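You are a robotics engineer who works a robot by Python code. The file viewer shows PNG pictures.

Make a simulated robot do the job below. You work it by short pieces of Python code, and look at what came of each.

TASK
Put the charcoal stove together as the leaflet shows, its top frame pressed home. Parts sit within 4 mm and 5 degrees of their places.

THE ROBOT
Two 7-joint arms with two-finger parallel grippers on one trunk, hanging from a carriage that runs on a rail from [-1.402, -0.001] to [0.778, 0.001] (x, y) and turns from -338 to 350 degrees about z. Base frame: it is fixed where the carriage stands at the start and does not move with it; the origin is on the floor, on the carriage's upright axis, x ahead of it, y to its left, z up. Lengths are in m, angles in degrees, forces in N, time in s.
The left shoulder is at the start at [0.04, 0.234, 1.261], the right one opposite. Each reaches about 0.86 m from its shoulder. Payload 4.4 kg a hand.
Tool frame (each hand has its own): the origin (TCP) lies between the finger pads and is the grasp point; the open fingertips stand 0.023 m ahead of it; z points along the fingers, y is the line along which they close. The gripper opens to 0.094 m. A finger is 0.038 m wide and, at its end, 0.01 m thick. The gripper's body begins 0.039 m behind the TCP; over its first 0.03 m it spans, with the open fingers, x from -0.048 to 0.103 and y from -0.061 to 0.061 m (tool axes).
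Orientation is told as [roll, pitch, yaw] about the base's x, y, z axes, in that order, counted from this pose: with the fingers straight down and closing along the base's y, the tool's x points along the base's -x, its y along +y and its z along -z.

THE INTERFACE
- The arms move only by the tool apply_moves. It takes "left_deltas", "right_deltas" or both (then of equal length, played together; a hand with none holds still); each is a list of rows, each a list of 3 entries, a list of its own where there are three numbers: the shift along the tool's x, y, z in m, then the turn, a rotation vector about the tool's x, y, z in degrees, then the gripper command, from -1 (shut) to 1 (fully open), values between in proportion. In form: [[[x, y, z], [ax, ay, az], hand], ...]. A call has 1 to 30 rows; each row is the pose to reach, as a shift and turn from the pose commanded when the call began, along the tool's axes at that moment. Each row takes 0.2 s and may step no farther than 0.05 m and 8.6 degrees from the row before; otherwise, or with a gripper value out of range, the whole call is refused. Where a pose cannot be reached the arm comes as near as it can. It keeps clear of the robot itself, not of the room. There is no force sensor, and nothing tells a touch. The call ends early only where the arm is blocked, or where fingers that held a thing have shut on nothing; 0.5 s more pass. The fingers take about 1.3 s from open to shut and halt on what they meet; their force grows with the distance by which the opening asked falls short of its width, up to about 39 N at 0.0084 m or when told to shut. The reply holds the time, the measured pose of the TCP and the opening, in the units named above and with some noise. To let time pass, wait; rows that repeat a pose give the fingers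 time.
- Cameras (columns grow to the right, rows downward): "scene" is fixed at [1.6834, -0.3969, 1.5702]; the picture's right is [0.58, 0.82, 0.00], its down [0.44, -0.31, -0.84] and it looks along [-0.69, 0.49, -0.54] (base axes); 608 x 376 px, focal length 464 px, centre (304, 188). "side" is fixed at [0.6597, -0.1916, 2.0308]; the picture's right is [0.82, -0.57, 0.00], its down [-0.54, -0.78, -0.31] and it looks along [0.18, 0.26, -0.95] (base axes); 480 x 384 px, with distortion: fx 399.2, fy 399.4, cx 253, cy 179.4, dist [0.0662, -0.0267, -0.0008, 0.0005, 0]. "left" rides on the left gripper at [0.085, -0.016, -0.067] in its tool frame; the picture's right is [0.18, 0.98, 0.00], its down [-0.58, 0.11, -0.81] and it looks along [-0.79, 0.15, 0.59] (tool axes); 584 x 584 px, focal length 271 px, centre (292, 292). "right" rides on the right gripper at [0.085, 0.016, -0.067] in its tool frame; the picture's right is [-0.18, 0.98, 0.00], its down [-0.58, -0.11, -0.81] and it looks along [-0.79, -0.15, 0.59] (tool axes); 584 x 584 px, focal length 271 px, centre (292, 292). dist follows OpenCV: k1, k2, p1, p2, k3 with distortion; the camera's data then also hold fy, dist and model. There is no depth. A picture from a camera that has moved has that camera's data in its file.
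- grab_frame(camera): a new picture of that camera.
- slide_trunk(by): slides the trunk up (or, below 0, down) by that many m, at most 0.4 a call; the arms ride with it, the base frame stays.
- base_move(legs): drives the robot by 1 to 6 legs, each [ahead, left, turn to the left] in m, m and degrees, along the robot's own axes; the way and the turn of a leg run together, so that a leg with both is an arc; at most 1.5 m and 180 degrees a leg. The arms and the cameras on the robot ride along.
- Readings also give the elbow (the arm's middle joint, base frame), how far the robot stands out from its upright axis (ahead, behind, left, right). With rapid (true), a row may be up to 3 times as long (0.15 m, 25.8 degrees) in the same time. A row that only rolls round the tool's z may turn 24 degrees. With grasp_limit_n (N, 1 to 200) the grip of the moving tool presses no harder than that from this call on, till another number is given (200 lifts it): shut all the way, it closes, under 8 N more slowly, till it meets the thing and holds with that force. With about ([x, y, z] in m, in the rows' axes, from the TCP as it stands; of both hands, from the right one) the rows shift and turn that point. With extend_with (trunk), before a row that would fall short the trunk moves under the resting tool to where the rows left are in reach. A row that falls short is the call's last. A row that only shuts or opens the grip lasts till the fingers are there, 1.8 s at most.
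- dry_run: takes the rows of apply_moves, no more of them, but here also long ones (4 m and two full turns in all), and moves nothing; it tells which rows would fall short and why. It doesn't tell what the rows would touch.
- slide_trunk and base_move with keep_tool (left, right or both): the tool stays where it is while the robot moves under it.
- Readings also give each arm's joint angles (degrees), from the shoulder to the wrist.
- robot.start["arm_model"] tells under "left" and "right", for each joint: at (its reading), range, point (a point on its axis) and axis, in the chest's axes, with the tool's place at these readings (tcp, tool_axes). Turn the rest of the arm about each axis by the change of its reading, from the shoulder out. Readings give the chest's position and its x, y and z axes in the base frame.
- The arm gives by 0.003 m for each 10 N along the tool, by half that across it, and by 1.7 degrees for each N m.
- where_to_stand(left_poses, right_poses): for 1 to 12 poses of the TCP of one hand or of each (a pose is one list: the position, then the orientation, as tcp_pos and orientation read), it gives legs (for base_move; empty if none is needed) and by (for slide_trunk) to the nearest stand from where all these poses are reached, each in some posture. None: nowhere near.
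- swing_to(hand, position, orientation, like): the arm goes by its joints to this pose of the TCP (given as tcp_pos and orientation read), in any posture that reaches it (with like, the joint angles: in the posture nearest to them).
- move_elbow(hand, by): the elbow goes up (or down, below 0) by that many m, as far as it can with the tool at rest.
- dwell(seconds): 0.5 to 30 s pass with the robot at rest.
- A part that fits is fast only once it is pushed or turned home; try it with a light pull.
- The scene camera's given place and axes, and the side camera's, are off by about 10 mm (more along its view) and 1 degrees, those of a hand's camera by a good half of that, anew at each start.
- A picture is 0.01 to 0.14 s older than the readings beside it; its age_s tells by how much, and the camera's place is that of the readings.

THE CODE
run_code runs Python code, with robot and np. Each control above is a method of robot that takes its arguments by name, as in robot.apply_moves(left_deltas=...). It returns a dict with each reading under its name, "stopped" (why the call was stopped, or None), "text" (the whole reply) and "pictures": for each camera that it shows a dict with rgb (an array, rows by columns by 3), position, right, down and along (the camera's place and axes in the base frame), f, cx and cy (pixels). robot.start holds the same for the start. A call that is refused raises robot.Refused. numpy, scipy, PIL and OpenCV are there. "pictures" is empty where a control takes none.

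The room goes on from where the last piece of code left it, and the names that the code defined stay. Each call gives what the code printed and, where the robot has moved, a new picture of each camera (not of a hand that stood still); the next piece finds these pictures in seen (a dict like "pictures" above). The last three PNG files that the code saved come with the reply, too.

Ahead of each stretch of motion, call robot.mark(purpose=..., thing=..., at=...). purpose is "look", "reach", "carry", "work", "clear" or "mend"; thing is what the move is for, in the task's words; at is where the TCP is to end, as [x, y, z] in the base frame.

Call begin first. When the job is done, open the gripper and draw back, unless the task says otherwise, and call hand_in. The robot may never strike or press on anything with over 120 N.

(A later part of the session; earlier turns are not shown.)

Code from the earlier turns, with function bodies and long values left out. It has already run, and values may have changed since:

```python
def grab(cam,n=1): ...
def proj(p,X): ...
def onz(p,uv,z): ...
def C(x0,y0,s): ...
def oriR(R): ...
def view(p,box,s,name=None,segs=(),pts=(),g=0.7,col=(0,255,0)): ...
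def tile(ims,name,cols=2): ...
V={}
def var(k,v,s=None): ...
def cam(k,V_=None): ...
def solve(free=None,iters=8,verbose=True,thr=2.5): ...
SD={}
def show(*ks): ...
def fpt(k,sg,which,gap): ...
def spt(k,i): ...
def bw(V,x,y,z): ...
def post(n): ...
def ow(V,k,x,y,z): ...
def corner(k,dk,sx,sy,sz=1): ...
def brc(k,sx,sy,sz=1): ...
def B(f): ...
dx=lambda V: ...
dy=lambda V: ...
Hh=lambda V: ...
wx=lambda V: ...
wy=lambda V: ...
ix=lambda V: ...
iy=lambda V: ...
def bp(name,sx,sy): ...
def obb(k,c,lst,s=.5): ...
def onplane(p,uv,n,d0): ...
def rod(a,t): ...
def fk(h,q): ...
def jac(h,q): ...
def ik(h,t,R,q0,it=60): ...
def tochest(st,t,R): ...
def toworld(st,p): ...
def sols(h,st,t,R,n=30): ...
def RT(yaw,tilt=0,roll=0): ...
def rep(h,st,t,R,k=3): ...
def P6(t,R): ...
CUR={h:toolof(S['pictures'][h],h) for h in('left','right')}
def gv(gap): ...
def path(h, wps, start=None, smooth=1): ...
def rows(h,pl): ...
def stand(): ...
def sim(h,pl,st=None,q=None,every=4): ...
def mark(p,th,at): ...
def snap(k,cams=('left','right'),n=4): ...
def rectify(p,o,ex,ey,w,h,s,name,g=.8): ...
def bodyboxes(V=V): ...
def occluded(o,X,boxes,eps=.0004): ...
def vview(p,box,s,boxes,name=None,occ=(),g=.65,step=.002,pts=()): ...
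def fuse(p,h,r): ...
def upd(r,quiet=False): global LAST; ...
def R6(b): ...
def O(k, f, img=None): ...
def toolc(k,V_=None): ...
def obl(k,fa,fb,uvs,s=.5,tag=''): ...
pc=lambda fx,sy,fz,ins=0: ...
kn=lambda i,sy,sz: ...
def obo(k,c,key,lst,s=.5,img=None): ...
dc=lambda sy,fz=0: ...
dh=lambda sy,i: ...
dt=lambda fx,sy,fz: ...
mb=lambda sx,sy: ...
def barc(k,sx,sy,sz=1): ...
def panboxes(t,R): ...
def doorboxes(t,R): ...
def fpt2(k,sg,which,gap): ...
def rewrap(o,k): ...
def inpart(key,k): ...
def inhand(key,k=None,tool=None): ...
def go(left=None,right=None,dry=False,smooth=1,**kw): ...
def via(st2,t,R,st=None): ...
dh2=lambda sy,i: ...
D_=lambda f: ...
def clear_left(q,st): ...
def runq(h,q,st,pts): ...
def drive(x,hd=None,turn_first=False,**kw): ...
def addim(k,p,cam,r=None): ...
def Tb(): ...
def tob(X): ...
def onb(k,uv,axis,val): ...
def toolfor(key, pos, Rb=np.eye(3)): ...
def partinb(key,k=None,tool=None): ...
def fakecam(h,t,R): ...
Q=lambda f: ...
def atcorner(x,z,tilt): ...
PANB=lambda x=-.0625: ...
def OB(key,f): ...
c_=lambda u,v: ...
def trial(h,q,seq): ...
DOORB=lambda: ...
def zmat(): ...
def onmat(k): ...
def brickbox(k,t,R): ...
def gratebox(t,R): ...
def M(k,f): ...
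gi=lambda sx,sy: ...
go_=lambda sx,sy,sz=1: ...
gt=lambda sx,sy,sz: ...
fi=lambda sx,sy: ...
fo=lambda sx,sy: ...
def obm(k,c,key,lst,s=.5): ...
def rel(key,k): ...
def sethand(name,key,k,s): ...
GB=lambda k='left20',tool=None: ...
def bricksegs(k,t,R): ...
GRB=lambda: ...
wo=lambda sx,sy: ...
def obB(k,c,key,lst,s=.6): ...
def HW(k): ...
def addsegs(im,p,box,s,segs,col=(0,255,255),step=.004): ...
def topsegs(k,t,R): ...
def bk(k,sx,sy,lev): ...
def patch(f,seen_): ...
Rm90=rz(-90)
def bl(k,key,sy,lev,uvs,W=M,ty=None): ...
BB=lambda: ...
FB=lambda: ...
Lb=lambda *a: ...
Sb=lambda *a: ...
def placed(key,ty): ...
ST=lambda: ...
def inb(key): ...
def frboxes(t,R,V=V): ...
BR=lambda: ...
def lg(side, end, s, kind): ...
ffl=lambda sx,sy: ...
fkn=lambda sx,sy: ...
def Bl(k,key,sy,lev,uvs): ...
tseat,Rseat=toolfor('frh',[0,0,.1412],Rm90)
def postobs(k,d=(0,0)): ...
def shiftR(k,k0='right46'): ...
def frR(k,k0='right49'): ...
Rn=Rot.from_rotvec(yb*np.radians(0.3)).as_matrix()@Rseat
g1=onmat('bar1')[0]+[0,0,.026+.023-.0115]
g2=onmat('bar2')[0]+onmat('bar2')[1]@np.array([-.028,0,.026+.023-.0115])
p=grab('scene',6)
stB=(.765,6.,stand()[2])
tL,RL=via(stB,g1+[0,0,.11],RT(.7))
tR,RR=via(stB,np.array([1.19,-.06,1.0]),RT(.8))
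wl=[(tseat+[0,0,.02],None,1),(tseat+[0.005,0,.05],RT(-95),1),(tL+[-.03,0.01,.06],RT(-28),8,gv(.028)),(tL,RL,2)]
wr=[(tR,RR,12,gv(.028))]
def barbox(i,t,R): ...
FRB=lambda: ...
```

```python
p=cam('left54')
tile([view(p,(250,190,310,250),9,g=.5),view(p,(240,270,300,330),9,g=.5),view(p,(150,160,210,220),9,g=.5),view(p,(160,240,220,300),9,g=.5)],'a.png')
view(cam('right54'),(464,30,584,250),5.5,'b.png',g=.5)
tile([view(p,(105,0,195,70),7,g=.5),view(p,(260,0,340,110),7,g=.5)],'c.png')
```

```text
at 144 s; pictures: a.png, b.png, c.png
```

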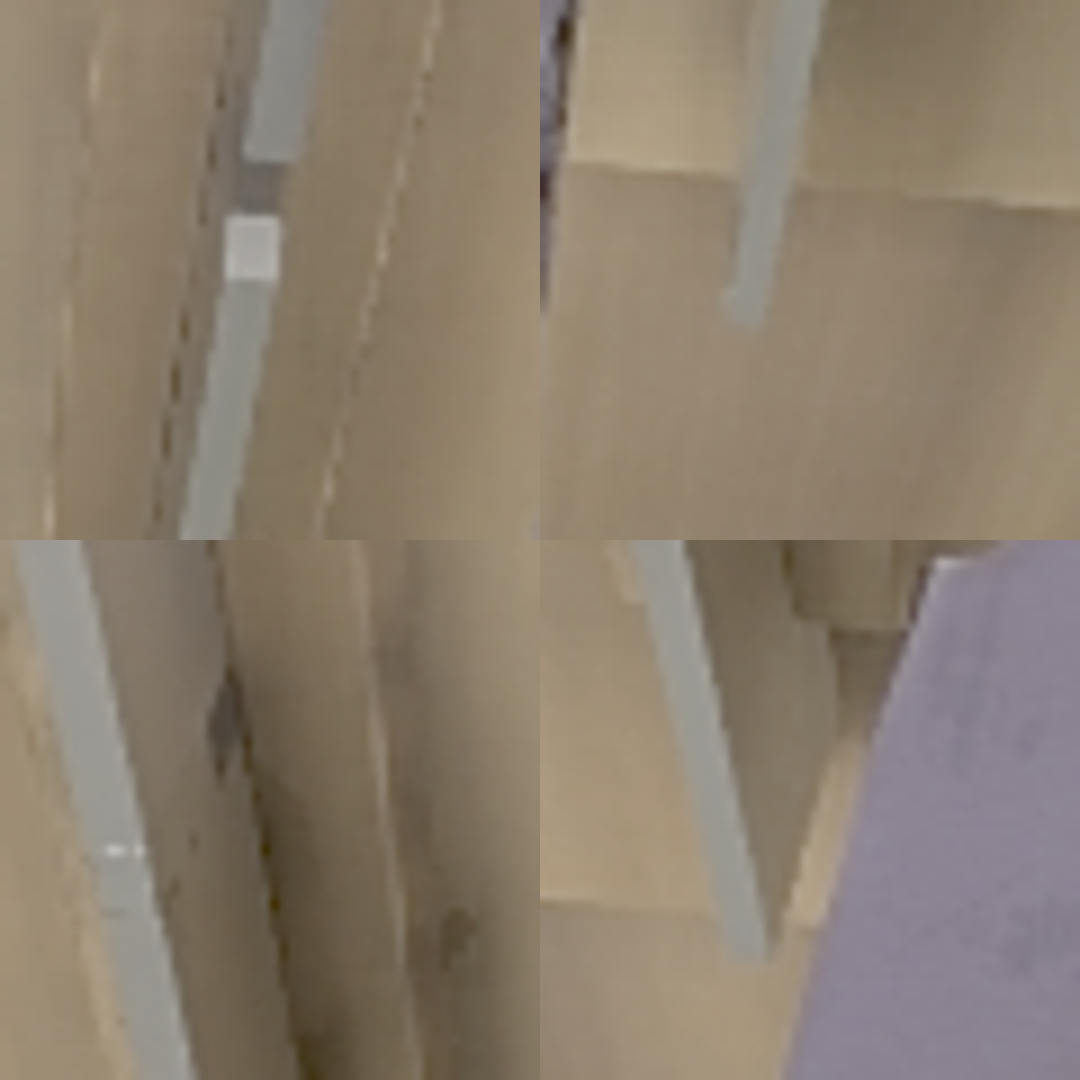

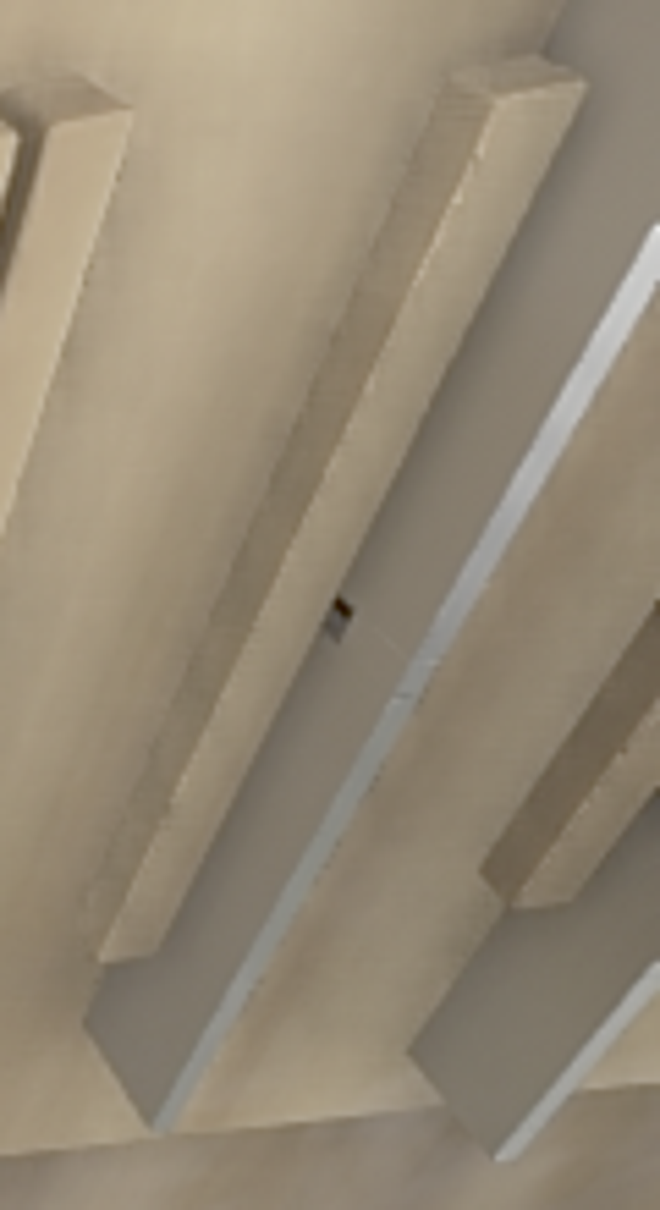

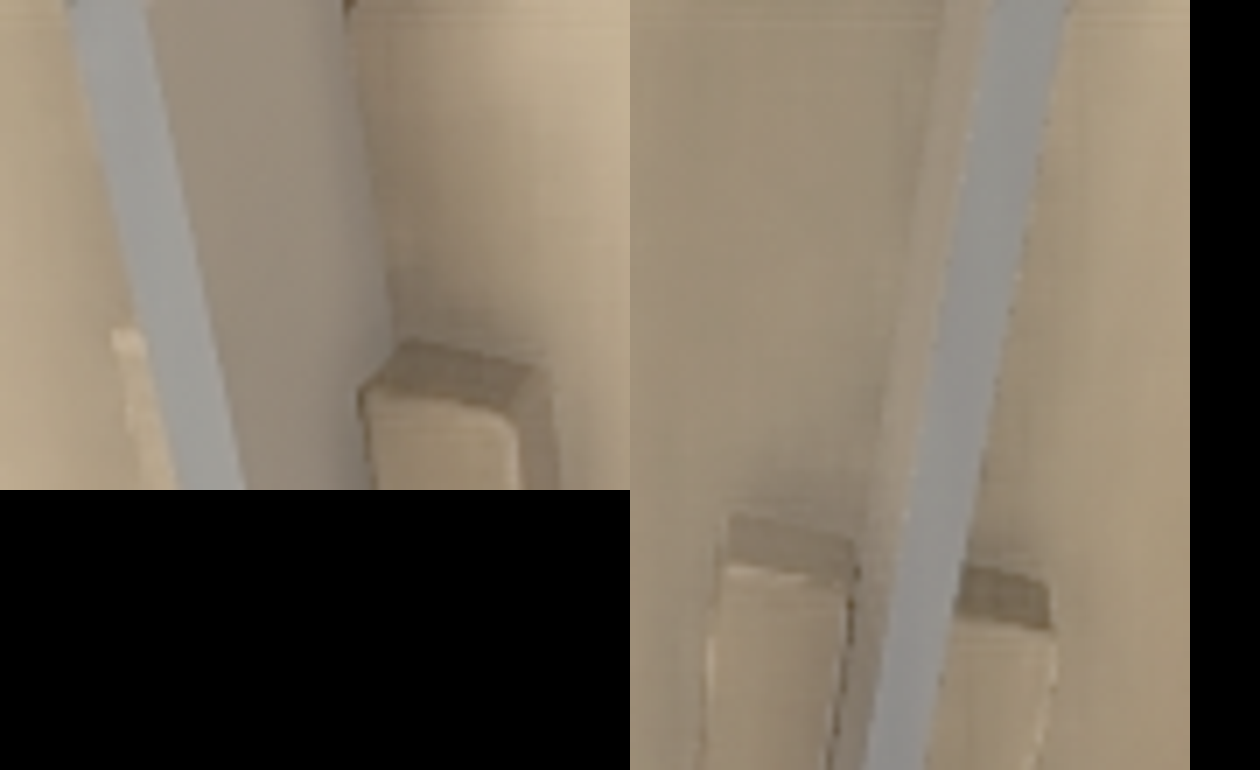

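```python
var('bn',np.array([.002,.004,.003,.013]),np.array([.002]*4))
def be(i,sx,sy,sz=1): return lambda V:(sx*V['bard'][i-1],sy*V['bard'][2],sz*V['bard'][3])
def bm(sx,sy): return lambda V:(sx*V['bn'][1],sy*V['bard'][2],V['bard'][3])
def bf(sx,sy): return lambda V:(sx*V['bn'][0],sy*V['bard'][2],V['bard'][3]-V['bn'][2])
def bs(sx,sy=0): return lambda V:(sx*V['bn'][0],sy*V['bard'][2],V['bard'][3])
def bt(sx,sy): return lambda V:(sx*V['bn'][0],sy*V['bard'][2],V['bn'][3])
k='left54'
obm(k,C(250,190,9),'bar1',[(bm(-1,-1),(243,160)),(bm(-1,1),(298,163)),(bm(1,-1),(224,281)),(bm(1,1),(277,283)),(bf(1,-1),(228,213)),(bf(1,1),(281,215))])
obm(k,C(180,270,9),'bar1',[(be(1,1,-1),(723,326)),(be(1,1,1),(762,330))])
obm(k,C(150,100,9),'bar2',[(bs(-1),(122,850)),(bs(1),(134,912))])
obm(k,C(100,180,9),'bar2',[(be(2,1,-1),(730,960)),(be(2,1,1),(772,965)),(be(2,1,1,0),(838,733))])
c=C(105,0,7); obl(k,M('bar2',be(2,-1,-1)),M('bar2',be(2,1,-1)),[c(70,5),c(177,485)],.5,'b2'); obl(k,M('bar2',be(2,-1,1)),M('bar2',be(2,1,1)),[c(143,5),c(245,485)],.5,'b2')
c=C(170,0,7); obl(k,M('bar1',be(1,-1,-1)),M('bar1',be(1,1,-1)),[c(992,5),c(862,765)],.5,'b1'); obl(k,M('bar1',be(1,-1,1)),M('bar1',be(1,1,1)),[c(1066,5),c(925,765)],.5,'b1')
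k='right54'; c=C(464,30,5.5)
obm(k,c,'bar2',[(be(2,1,-1),(150,1131)),(be(2,1,1),(168,1131)),(be(2,1,-1,0),(82,1024)),(bs(-1),(425,662)),(bs(1),(403,700)),(bt(-1,-1),(353,612)),(bt(1,-1),(335,645))])
obm(k,c,'bar1',[(be(1,1,-1),(494,1162)),(be(1,1,1),(514,1160)),(be(1,1,-1,0),(407,1052))])
solve(free=['bn','bar1','bar2','bard','i_left54','i_right54'],thr=3)
for n in ['bn','bar1','bar2','bard','i_left54','i_right54']: print(n,V[n],SD[n])
p=cam('right54'); X=np.ravel(onz(p,c(450,72),zmat())); print(X,[ (z,((proj(p,X+[0,0,z])[0]-[464,30])*5.5).round()) for z in(.008,.009,.010,.012)])
print(toolc('left54')[0],oriR(toolc('left54')[1]))
```

```text
rms 0.7 94
  big left54 bar2#2 [ 0.3 -2.2]
bn [0.002  0.0042 0.0034 0.0132] [0.0001 0.0002 0.0004 0.0004]
bar1 [1.225  0.151  0.7898] [0.0002 0.0002 0.0965]
bar2 [1.2258 0.0959 0.7323] [0.0002 0.0002 0.1083]
bard [0.0851 0.07   0.0015 0.026 ] [0.0002 0.0002 0.     0.0002]
i_left54 [-0.0004 -0.0002  0.0002  0.0315  0.0387 -0.0486] [0.0002 0.0003 0.0004 0.0846 0.0879 0.088 ]
i_right54 [-0.0004 -0.0004 -0.0009  0.0003 -0.0391  0.0142] [0.0006 0.0005 0.0006 0.0897 0.0828 0.0907]
[1.176  0.0859 0.8583] [(0.008, array([495.,  94.])), (0.009, array([501.,  97.])), (0.01, array([507.,  99.])), (0.012, array([519., 105.]))]
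[1.2242 0.1507 0.9309] [ 0.2778 -0.0388  0.7091]
at 144 s; pictures: none, as the robot has not moved
```

```python
CUR['left']=toolc('left54')
g1=onmat('bar1')[0]+[0,0,.026+.023-.014]
mark('reach','long bar',g1)
go([(g1+[0,0,.008],RT(V['bar1'][2]),2),(g1,None,1),(None,None,1,-1),(None,None,1)],smooth=0)
snap(55,('left',))
sethand('b1h','bar1','left55',[.002,.0005,.002,.5,3,.5])
mark('carry','long bar',bw(V,0,0,.1613+.035))
go([(g1+[0,0,.012],None,2),(g1+[0,0,.035],None,1)],smooth=0)
snap(56)
vview(cam('left56'),(100,0,484,380),3,barbox(1,*inhand('b1h','left56')),'a.png',step=.004)
```

```text
t 145.8 stopped None base [0.7658, 0.0003, 5.8] chest [0.765, 0.0004, 1.5322]
left aim [1.225  0.151  0.8933] [0.  0.  0.8] meas-aim mm [0.4 1.5 0.7] deg [-0.43 -0.27 -0.1 ] gap 0.0026 
    q [33.8, 11.2, -69.2, 52.1, 41.0, -62.0, 37.6] elbow [0.991, 0.3048, 1.2306]
b1h [-0.0006 -0.0012 -0.0357  0.4316  0.2657  0.0974]
t 146.9 stopped None base [0.7658, 0.0003, 5.8] chest [0.7649, 0.0002, 1.5325]
left aim [1.225  0.151  0.9283] [0.  0.  0.8] meas-aim mm [ 0.6 -0.1  0.8] deg [-0.4 -0.2 -0.1] gap 0.0026 
    q [34.7, 15.3, -69.9, 62.3, 41.3, -67.5, 41.7] elbow [0.9907, 0.3314, 1.2353]
at 147 s; pictures: scene, left, side, a.png
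```

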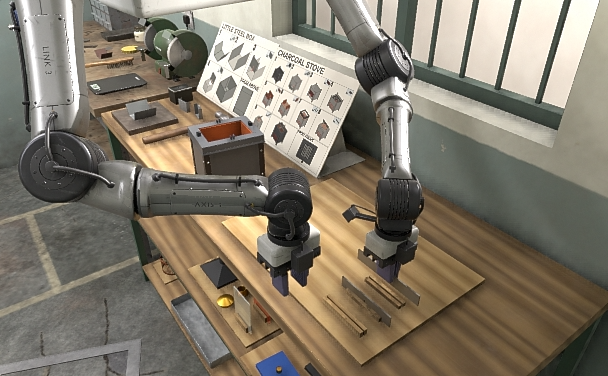

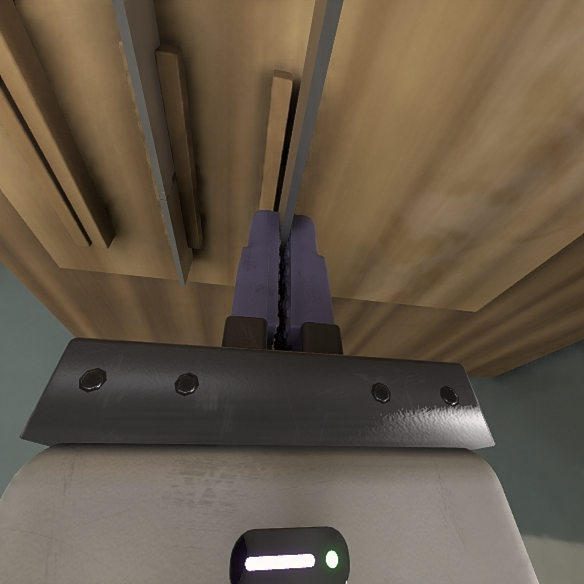

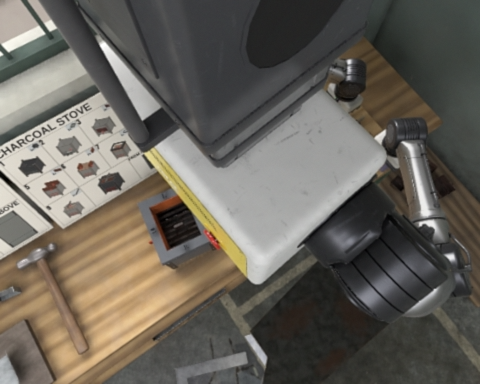

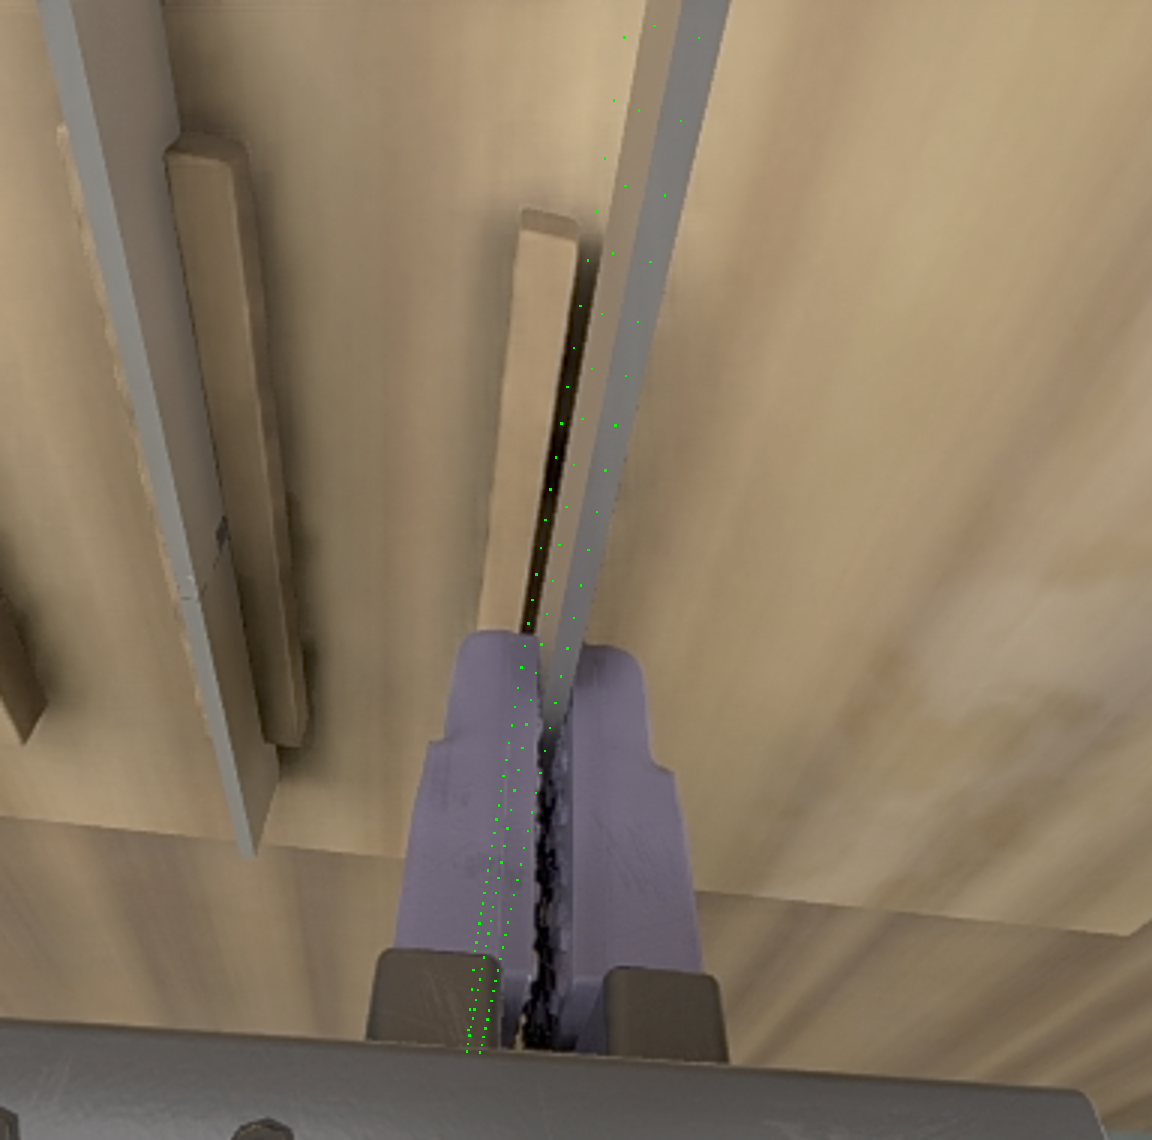

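```python
p=cam('left55')
vview(p,(40,0,400,380),3,barbox(2,*onmat('bar2')),'a.png',step=.008)
tile([view(p,(120,200,190,270),8,g=.5),view(p,(140,280,210,350),8,g=.5),view(p,(50,0,140,70),6,g=.5),view(p,(290,0,360,70),8,g=.5)],'b.png')
q=cam('left56')
tile([view(q,(290,0,360,70),8,g=.5),view(q,(260,160,330,230),8,g=.5),view(p,(260,160,330,230),8,g=.5),view(cam('right56'),(504,190,584,280),6,g=.5)],'c.png')
```

```text
at 147 s; pictures: a.png, b.png, c.png
```

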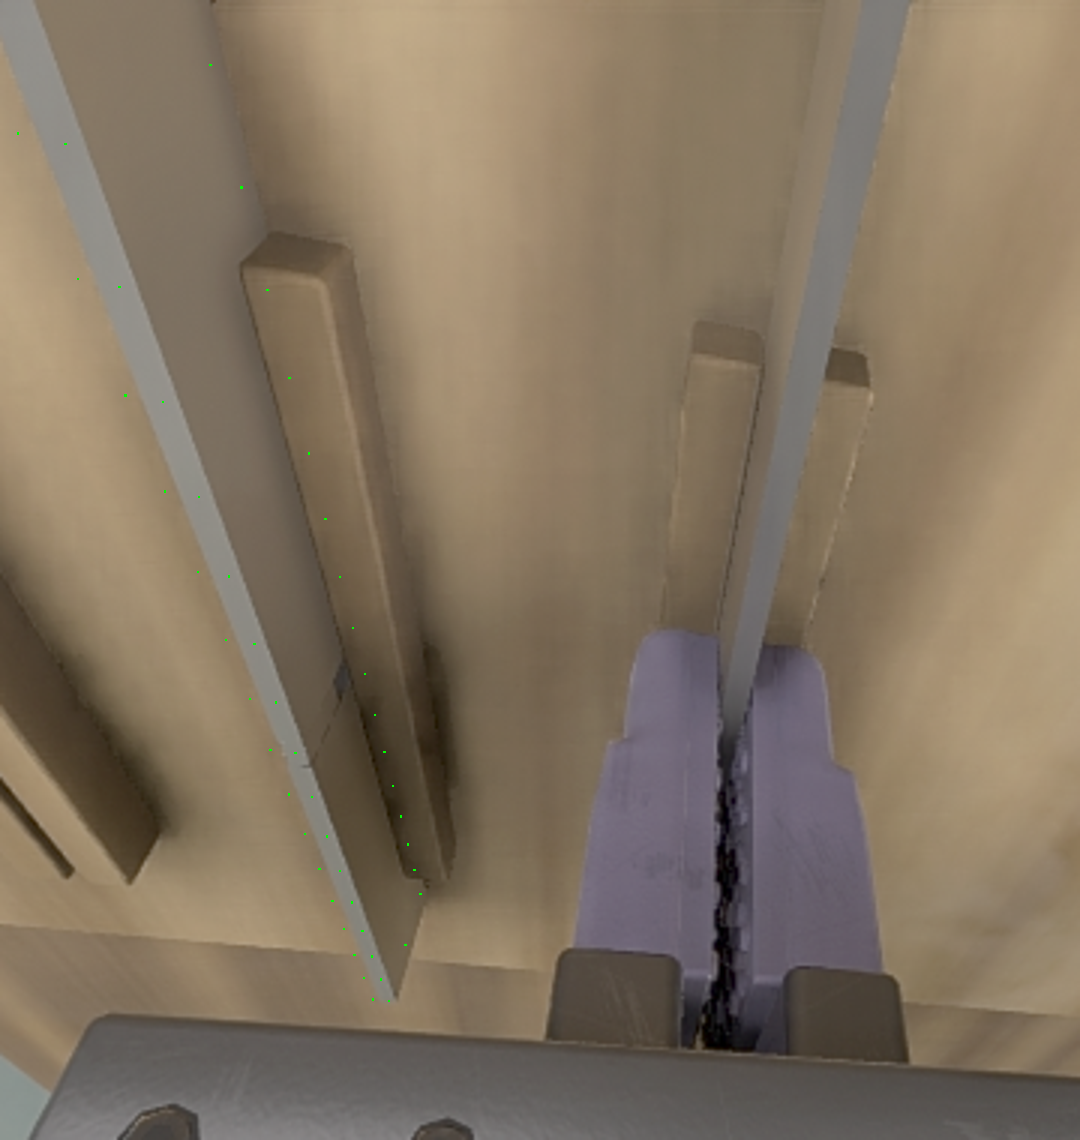

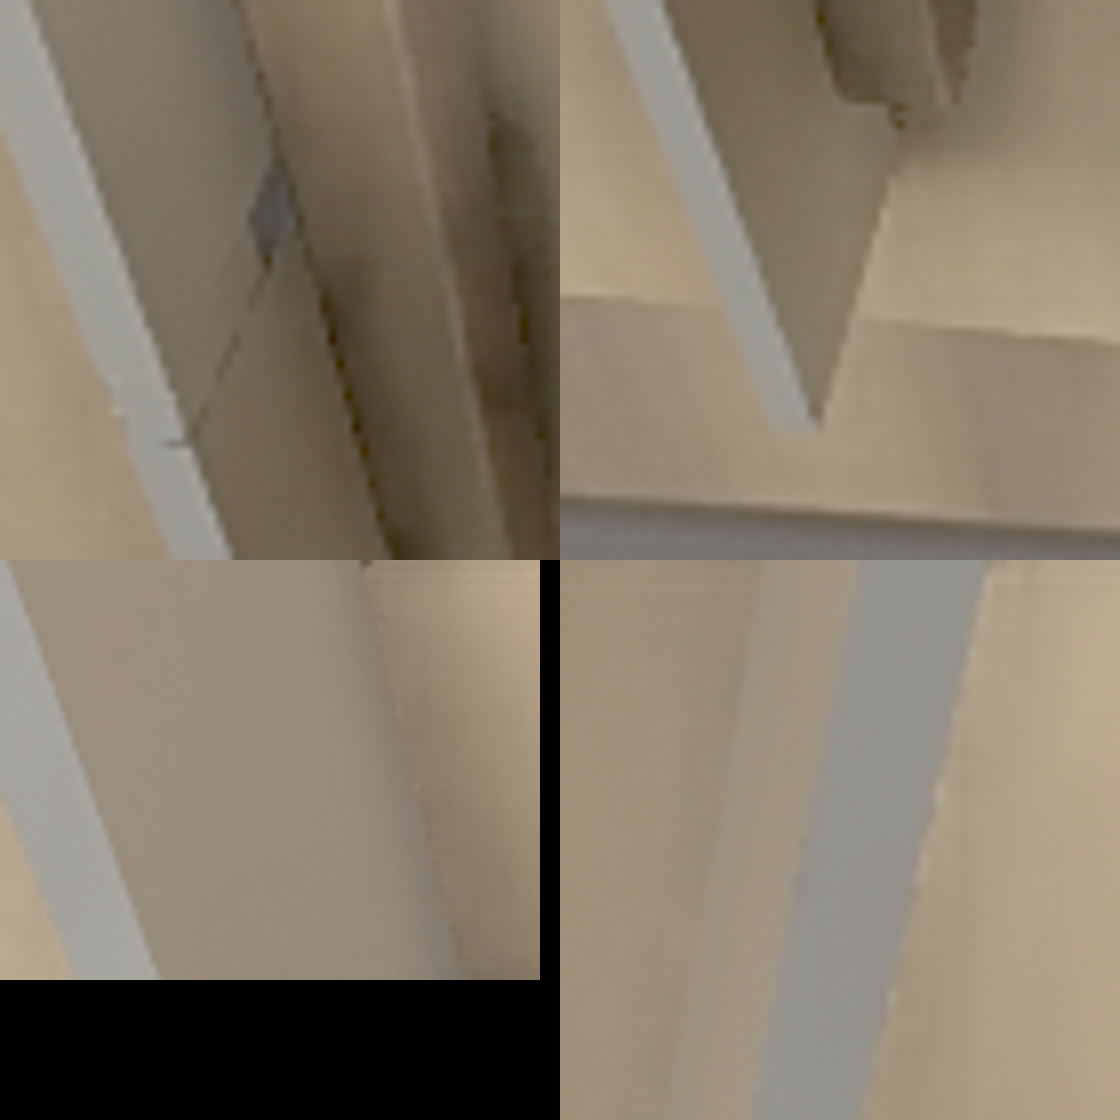

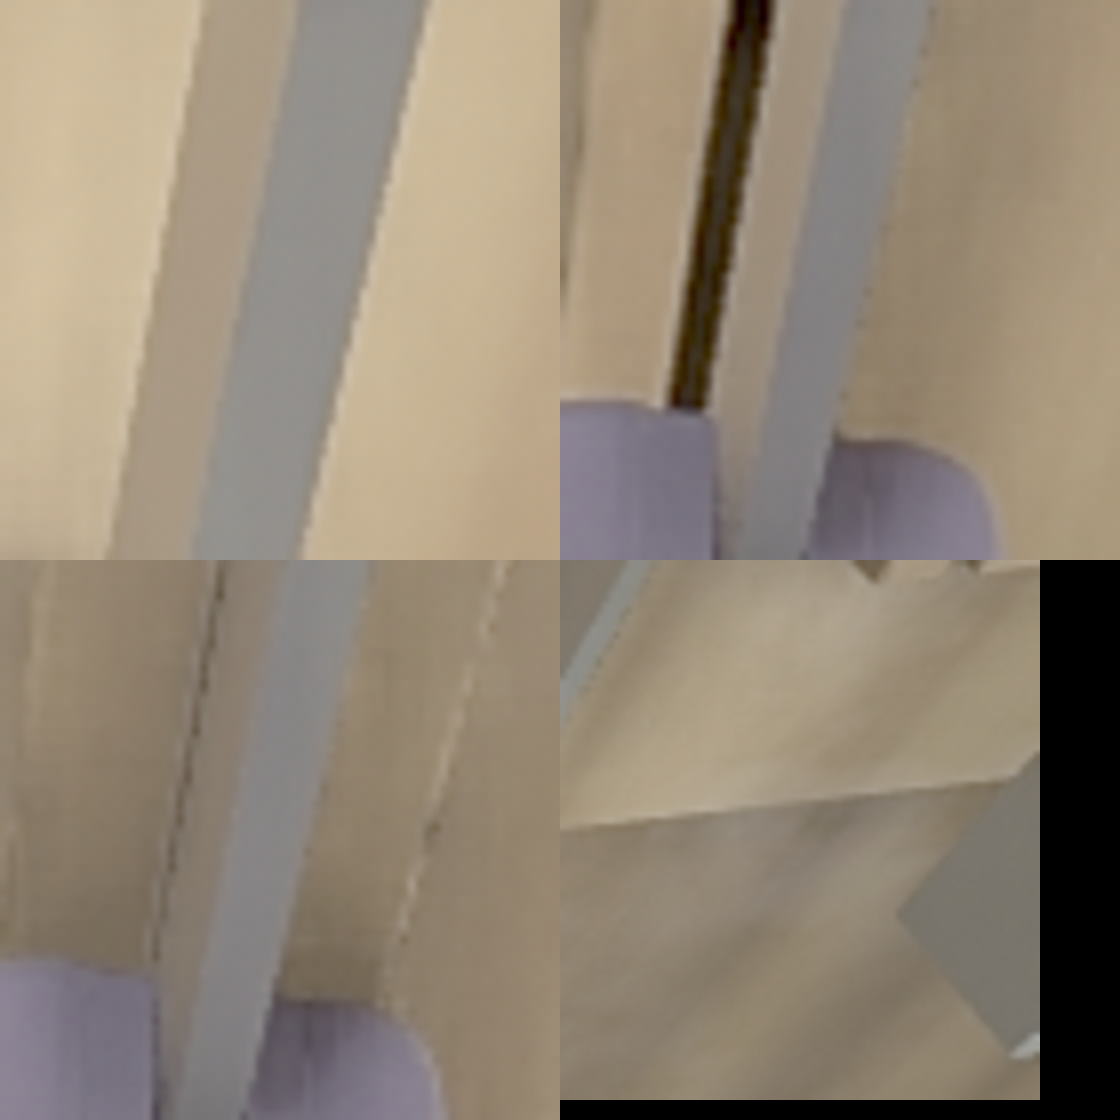

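```python
k='left55'
obm(k,C(120,200,8),'bar2',[(bs(1,1),(190,445)),(bt(1,1),(270,262)),(bt(-1,1),(247,215))])
obm(k,C(70,280,8),'bar2',[(be(2,1,-1),(776,432)),(be(2,1,1),(820,435))])
c=C(50,-560/6,6); c2=C(120,200,8)
obl(k,M('bar2',be(2,-1,1)),M('bar2',be(2,1,1)),[c(12,570),c(160,975),c2(35,5),c2(232,555)],.5,'b2'); obl(k,M('bar2',be(2,-1,-1)),M('bar2',be(2,1,-1)),[c(75,975),c2(172,555)],.5,'b2')
c=C(220,-70,8); c2=C(260,90,8)
obl(k,M('bar1',be(1,-1,-1)),M('bar1',be(1,1,-1)),[c(860,570),c(752,1110),c2(290,570)],1.5,'b1'); obl(k,M('bar1',be(1,-1,1)),M('bar1',be(1,1,1)),[c(990,570),c(863,1110),c2(375,570)],1.5,'b1')
solve(free=['i_left55'],thr=3); print(V['i_left55'],SD['i_left55'])
sethand('b1h','bar1','left55',[.0005,.0005,.0005,.3,.3,.3])
k='left56'; c=C(290,0,8); c2=C(190,160,8); F=lambda f:O('b1h',f,'left56')
obl(k,F(be(1,-1,-1)),F(be(1,1,-1)),[c(297,5),c(190,555),c2(848,5),c2(745,550)],.5,'b1'); obl(k,F(be(1,-1,1)),F(be(1,1,1)),[c(428,5),c(300,555),c2(935,5),c2(835,430)],.5,'b1'); obl(k,F(be(1,-1,-1,0)),F(be(1,1,-1,0)),[c(203,5),c(108,555),c2(775,5),c2(706,400)],.5,'b1')
solve(free=['b1h'],thr=3); print(V['b1h'],SD['b1h'])
V['i_right56']=V['i_right54'].copy(); c=C(504-560/6,190-560/6,6)
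print(proj(cam('right56'),F(be(1,1,-1,0))(V)),c(897,915),proj(cam('right56'),F(be(1,1,-1,1))(V)),c(1010,1058))
stC=(.28,5.8,stand()[2])
tp,Rp1=toolfor('b1h',[0,0,.1613+.045],Rm90); print(tp,oriR(Rp1))
tW=np.array([1.20,.28,1.07])
g2=onmat('bar2')[0]+onmat('bar2')[1]@np.array([-.028,0,.026+.023-.014])
wl=[(g1+[0,.04,.085],RT(-10),2),(tW+[.01,-.01,-.04],RT(-42),4),(tW,RT(-66),3)]
wr=[(None,None,2),(g2+[0,-.02,.06],RT(.75),5),(g2+[0,0,.035],None,2)]
go(wl,wr,dry=True)
```

```text
rms 0.6 22
[-0.0015 -0.0003 -0.0001  0.0245 -0.0241  0.0068] [0.0002 0.0002 0.0003 0.0795 0.0733 0.0881]
b1h [-0.0006  0.0003 -0.0355  0.4447  0.2432  0.1209]
rms 0.84 12
[-0.0006  0.0002 -0.0354  0.1058  0.2656  0.1971] [0.0005 0.0001 0.0005 0.1786 0.2929 0.1152]
[[560.131  249.7319]] [560.1667 249.1667] [[579.4919 273.4671]] [579. 273.]
[0.6337 0.1088 1.0921] [ -0.1048  -0.2659 -99.2421]
left 10 max step 0.032 8.0
   left 3 True [1.219 0.221 0.998] [ 39.  30. -72.  81.  48. -73.  22.] [0.98 0.42 1.27]
   left 7 True [1.205 0.275 1.05 ] [ 44.  41. -76.  92.  55. -74.  -8.] [0.97 0.48 1.32]
   left 9 True [1.2  0.28 1.07] [ 46.  43. -78.  96.  56. -75. -18.] [0.97 0.49 1.33]
right 10 max step 0.029 0.0
   right 3 True [ 1.194 -0.02   0.985] [ 27.  16. -61.  82.  31. -83.  58.] [ 1.02 -0.29  1.21]
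   right 7 True [1.198 0.081 0.947] [ 30.  -1. -64.  59.  28. -76.  58.] [ 1.03 -0.18  1.22]
   right 9 True [1.198 0.096 0.928] [ 31.  -5. -64.  50.  27. -71.  57.] [ 1.03 -0.15  1.22]
every row is in reach
at 147 s; pictures: scene, side
```

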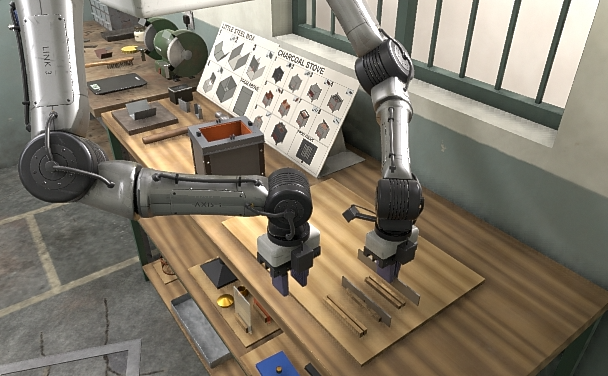

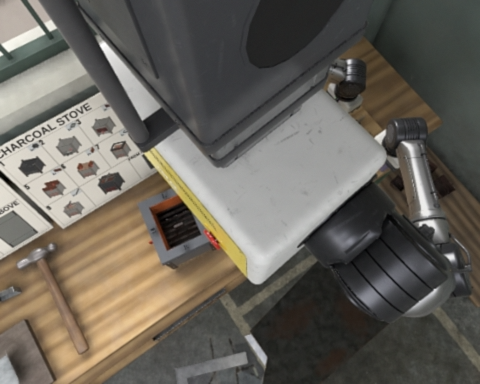

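```python
tW=np.array([1.235,.268,1.03])
wl=[(g1+[0,.05,.075],RT(-10),2),(tW,RT(-52),6)]
wr=[(None,None,1),(g2+[0,-.02,.06],RT(.75),5),(g2+[0,0,.035],None,1)]
sim('left',path('left',wl))
mark('reach','short bar',g2)
go(wl,wr)
snap(57)
p=cam('right57')
vview(p,(100,0,484,380),3,barbox(2,*onmat('bar2')),'a.png',step=.004)
tile([view(p,(230,0,300,70),8,g=.5),view(p,(250,215,320,285),8,g=.5),view(p,(260,270,330,340),8,g=.5)],'b.png')
```

```text
left 3 True [1.228 0.218 0.984] [ 39.  27. -72.  76.  48. -72.  22.] [0.99 0.41 1.27]
   left 7 True [1.234 0.262 1.025] [ 44.  35. -76.  82.  54. -72.  -6.] [0.99 0.45 1.3 ]
   left 8 True [1.235 0.268 1.03 ] [ 45.  36. -76.  83.  55. -72. -10.] [0.99 0.45 1.31]
t 149.1 stopped None base [0.7658, 0.0003, 5.8] chest [0.7649, 0.0004, 1.5319]
left aim [1.235 0.268 1.03 ] [  0.   0. -52.] meas-aim mm [ 0.7  2.3 -0. ] deg [-0.32 -0.08  0.29] gap 0.0026 
    q [44.8, 35.7, -76.0, 82.4, 55.6, -72.0, -10.0] elbow [0.9915, 0.4544, 1.3071]
right aim [1.1978 0.0956 0.9283] [0.  0.  0.8] meas-aim mm [-0.7  0.1  0.7] deg [-0.16  0.18  0.08] gap 0.0285 
    q [30.8, -5.0, -63.1, 50.2, 26.6, -71.7, 56.3] elbow [1.023, -0.1472, 1.2196]
at 149 s; pictures: scene, right, left, side, a.png, b.png
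```

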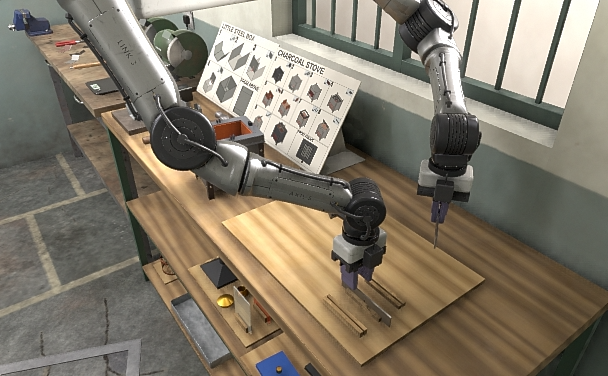

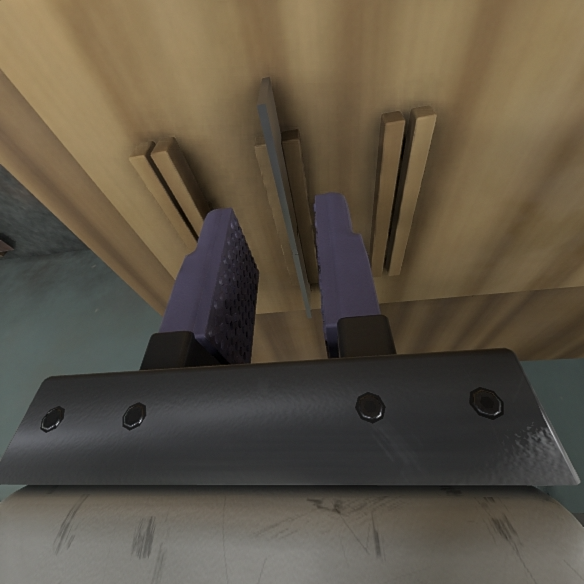

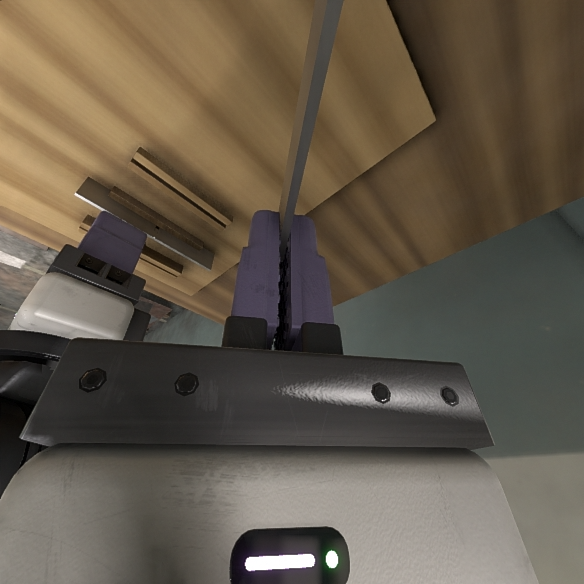

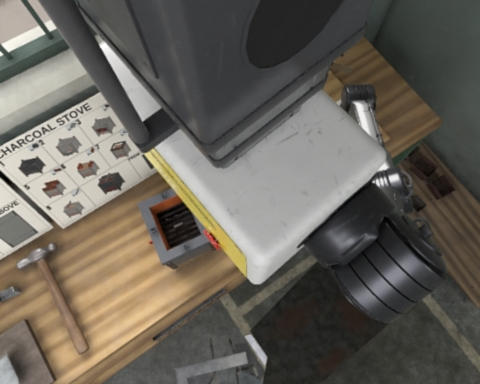

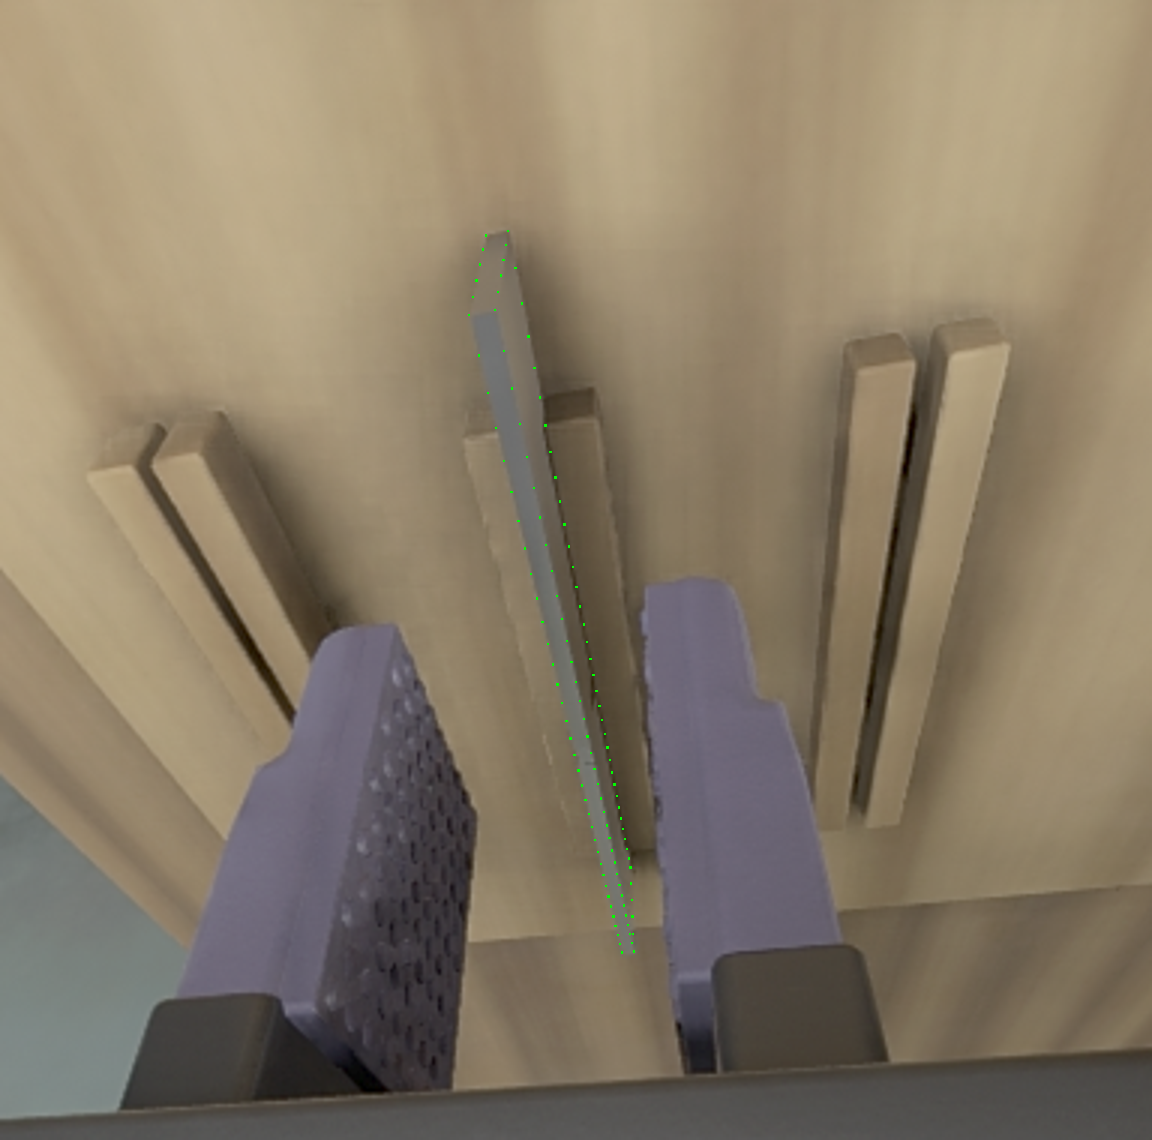

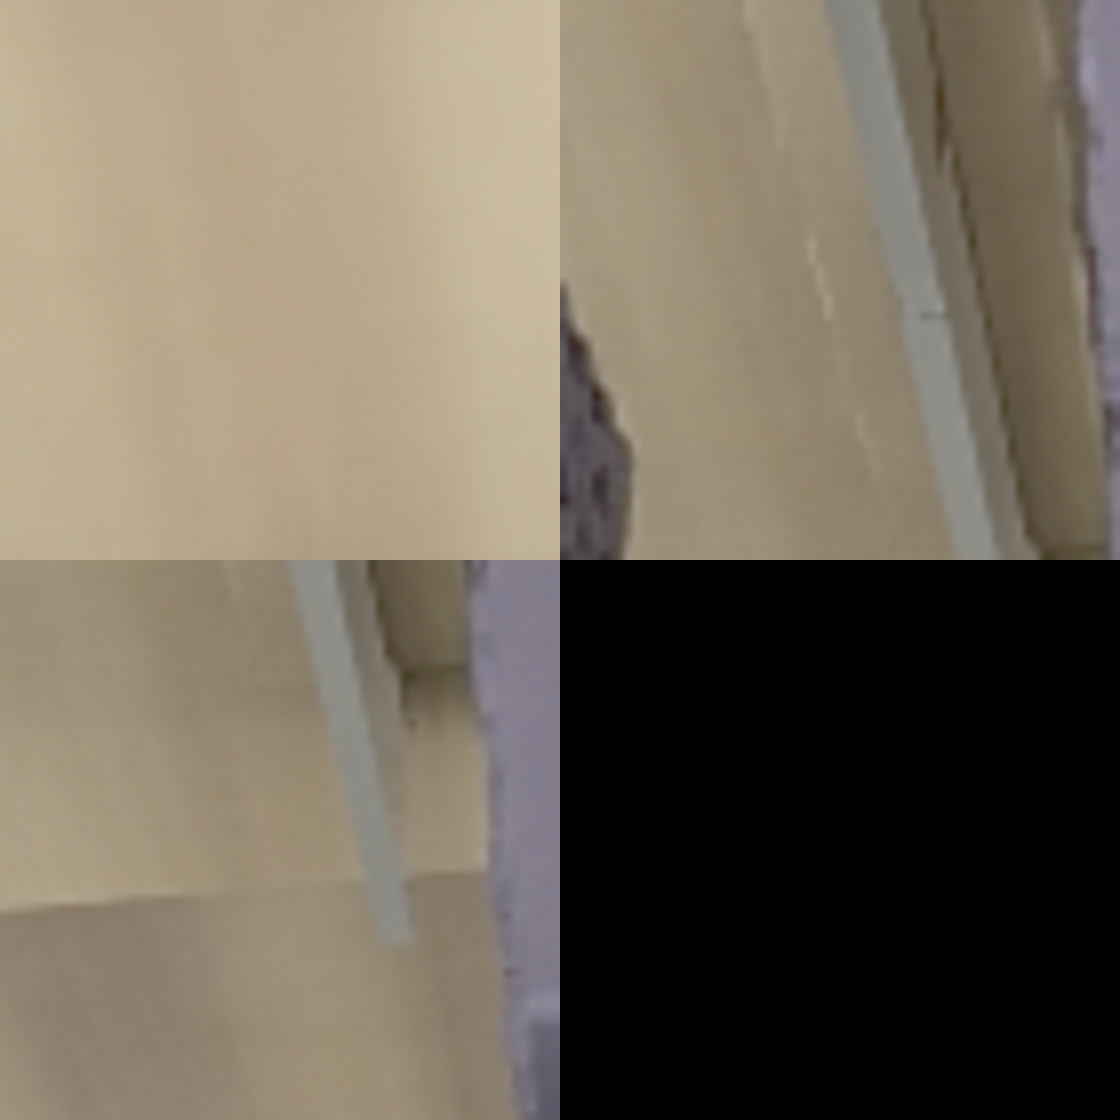

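```python
k='right57'
obm(k,C(100,0,3),'bar2',[(be(2,-1,-1),(472,315)),(be(2,-1,1),(497,311)),(be(2,-1,-1,0),(488,233)),(be(2,-1,1,0),(510,231))])
obm(k,C(180,215,8),'bar2',[(bs(1,1),(948,314))]); obm(k,C(260,200,8),'bar2',[(be(2,1,-1),(384,947)),(be(2,1,1),(416,945))])
solve(free=['i_right57'],thr=3); print(V['i_right57'],SD['i_right57'])
CUR['right']=toolc('right57')
g2=onmat('bar2')[0]+onmat('bar2')[1]@np.array([-.026,0,.026+.023-.014]); print(g2-CUR['right'][0])
assert np.linalg.norm((g2-CUR['right'][0])[:2])<.005
mark('reach','short bar',g2)
go(right=[(g2+[0,0,.008],RT(V['bar2'][2]),2),(g2,None,1),(None,None,1,-1),(None,None,1)],smooth=0)
snap(58,('right',))
sethand('b2h','bar2','right58',[.002,.001,.002,.3,1,.5])
mark('carry','short bar',g2+[0,0,.035])
go(right=[(g2+[0,0,.012],None,2),(g2+[0,0,.035],None,1)],smooth=0)
snap(59)
tile([view(cam(k),(230,90,330,250),6,g=.5) for k in('right58','right59')],'a.png')
view(cam('left59'),(20,160,240,320),5,'b.png',g=.55)
```

```text
rms 0.49 14
[-0.0003 -0.0005  0.0007  0.005  -0.0235  0.0104] [0.0002 0.0003 0.0003 0.0882 0.0835 0.0857]
[ 0.0025  0.0003 -0.0349]
t 151.2 stopped None base [0.7658, 0.0003, 5.8] chest [0.7649, 0.0004, 1.5319]
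right aim [1.1998 0.0956 0.8933] [0.  0.  0.7] meas-aim mm [0.4 0.5 0.5] deg [ 0.12 -0.36  0.06] gap 0.0018 
    q [31.7, -9.7, -62.6, 36.2, 26.5, -62.4, 52.6] elbow [1.0221, -0.1162, 1.2294]
b2h [ 0.0254 -0.0006 -0.0356 -0.1151  0.3664 -0.0563]
t 152.3 stopped None base [0.7658, 0.0003, 5.8] chest [0.7649, 0.0004, 1.5322]
right aim [1.1998 0.0956 0.9283] [0.  0.  0.7] meas-aim mm [-0.5  0.   0.8] deg [ 0.09 -0.26  0.09] gap 0.0018 
    q [31.3, -4.6, -64.3, 50.2, 27.4, -70.9, 56.9] elbow [1.026, -0.1493, 1.2227]
at 152 s; pictures: scene, right, side, a.png, b.png
```

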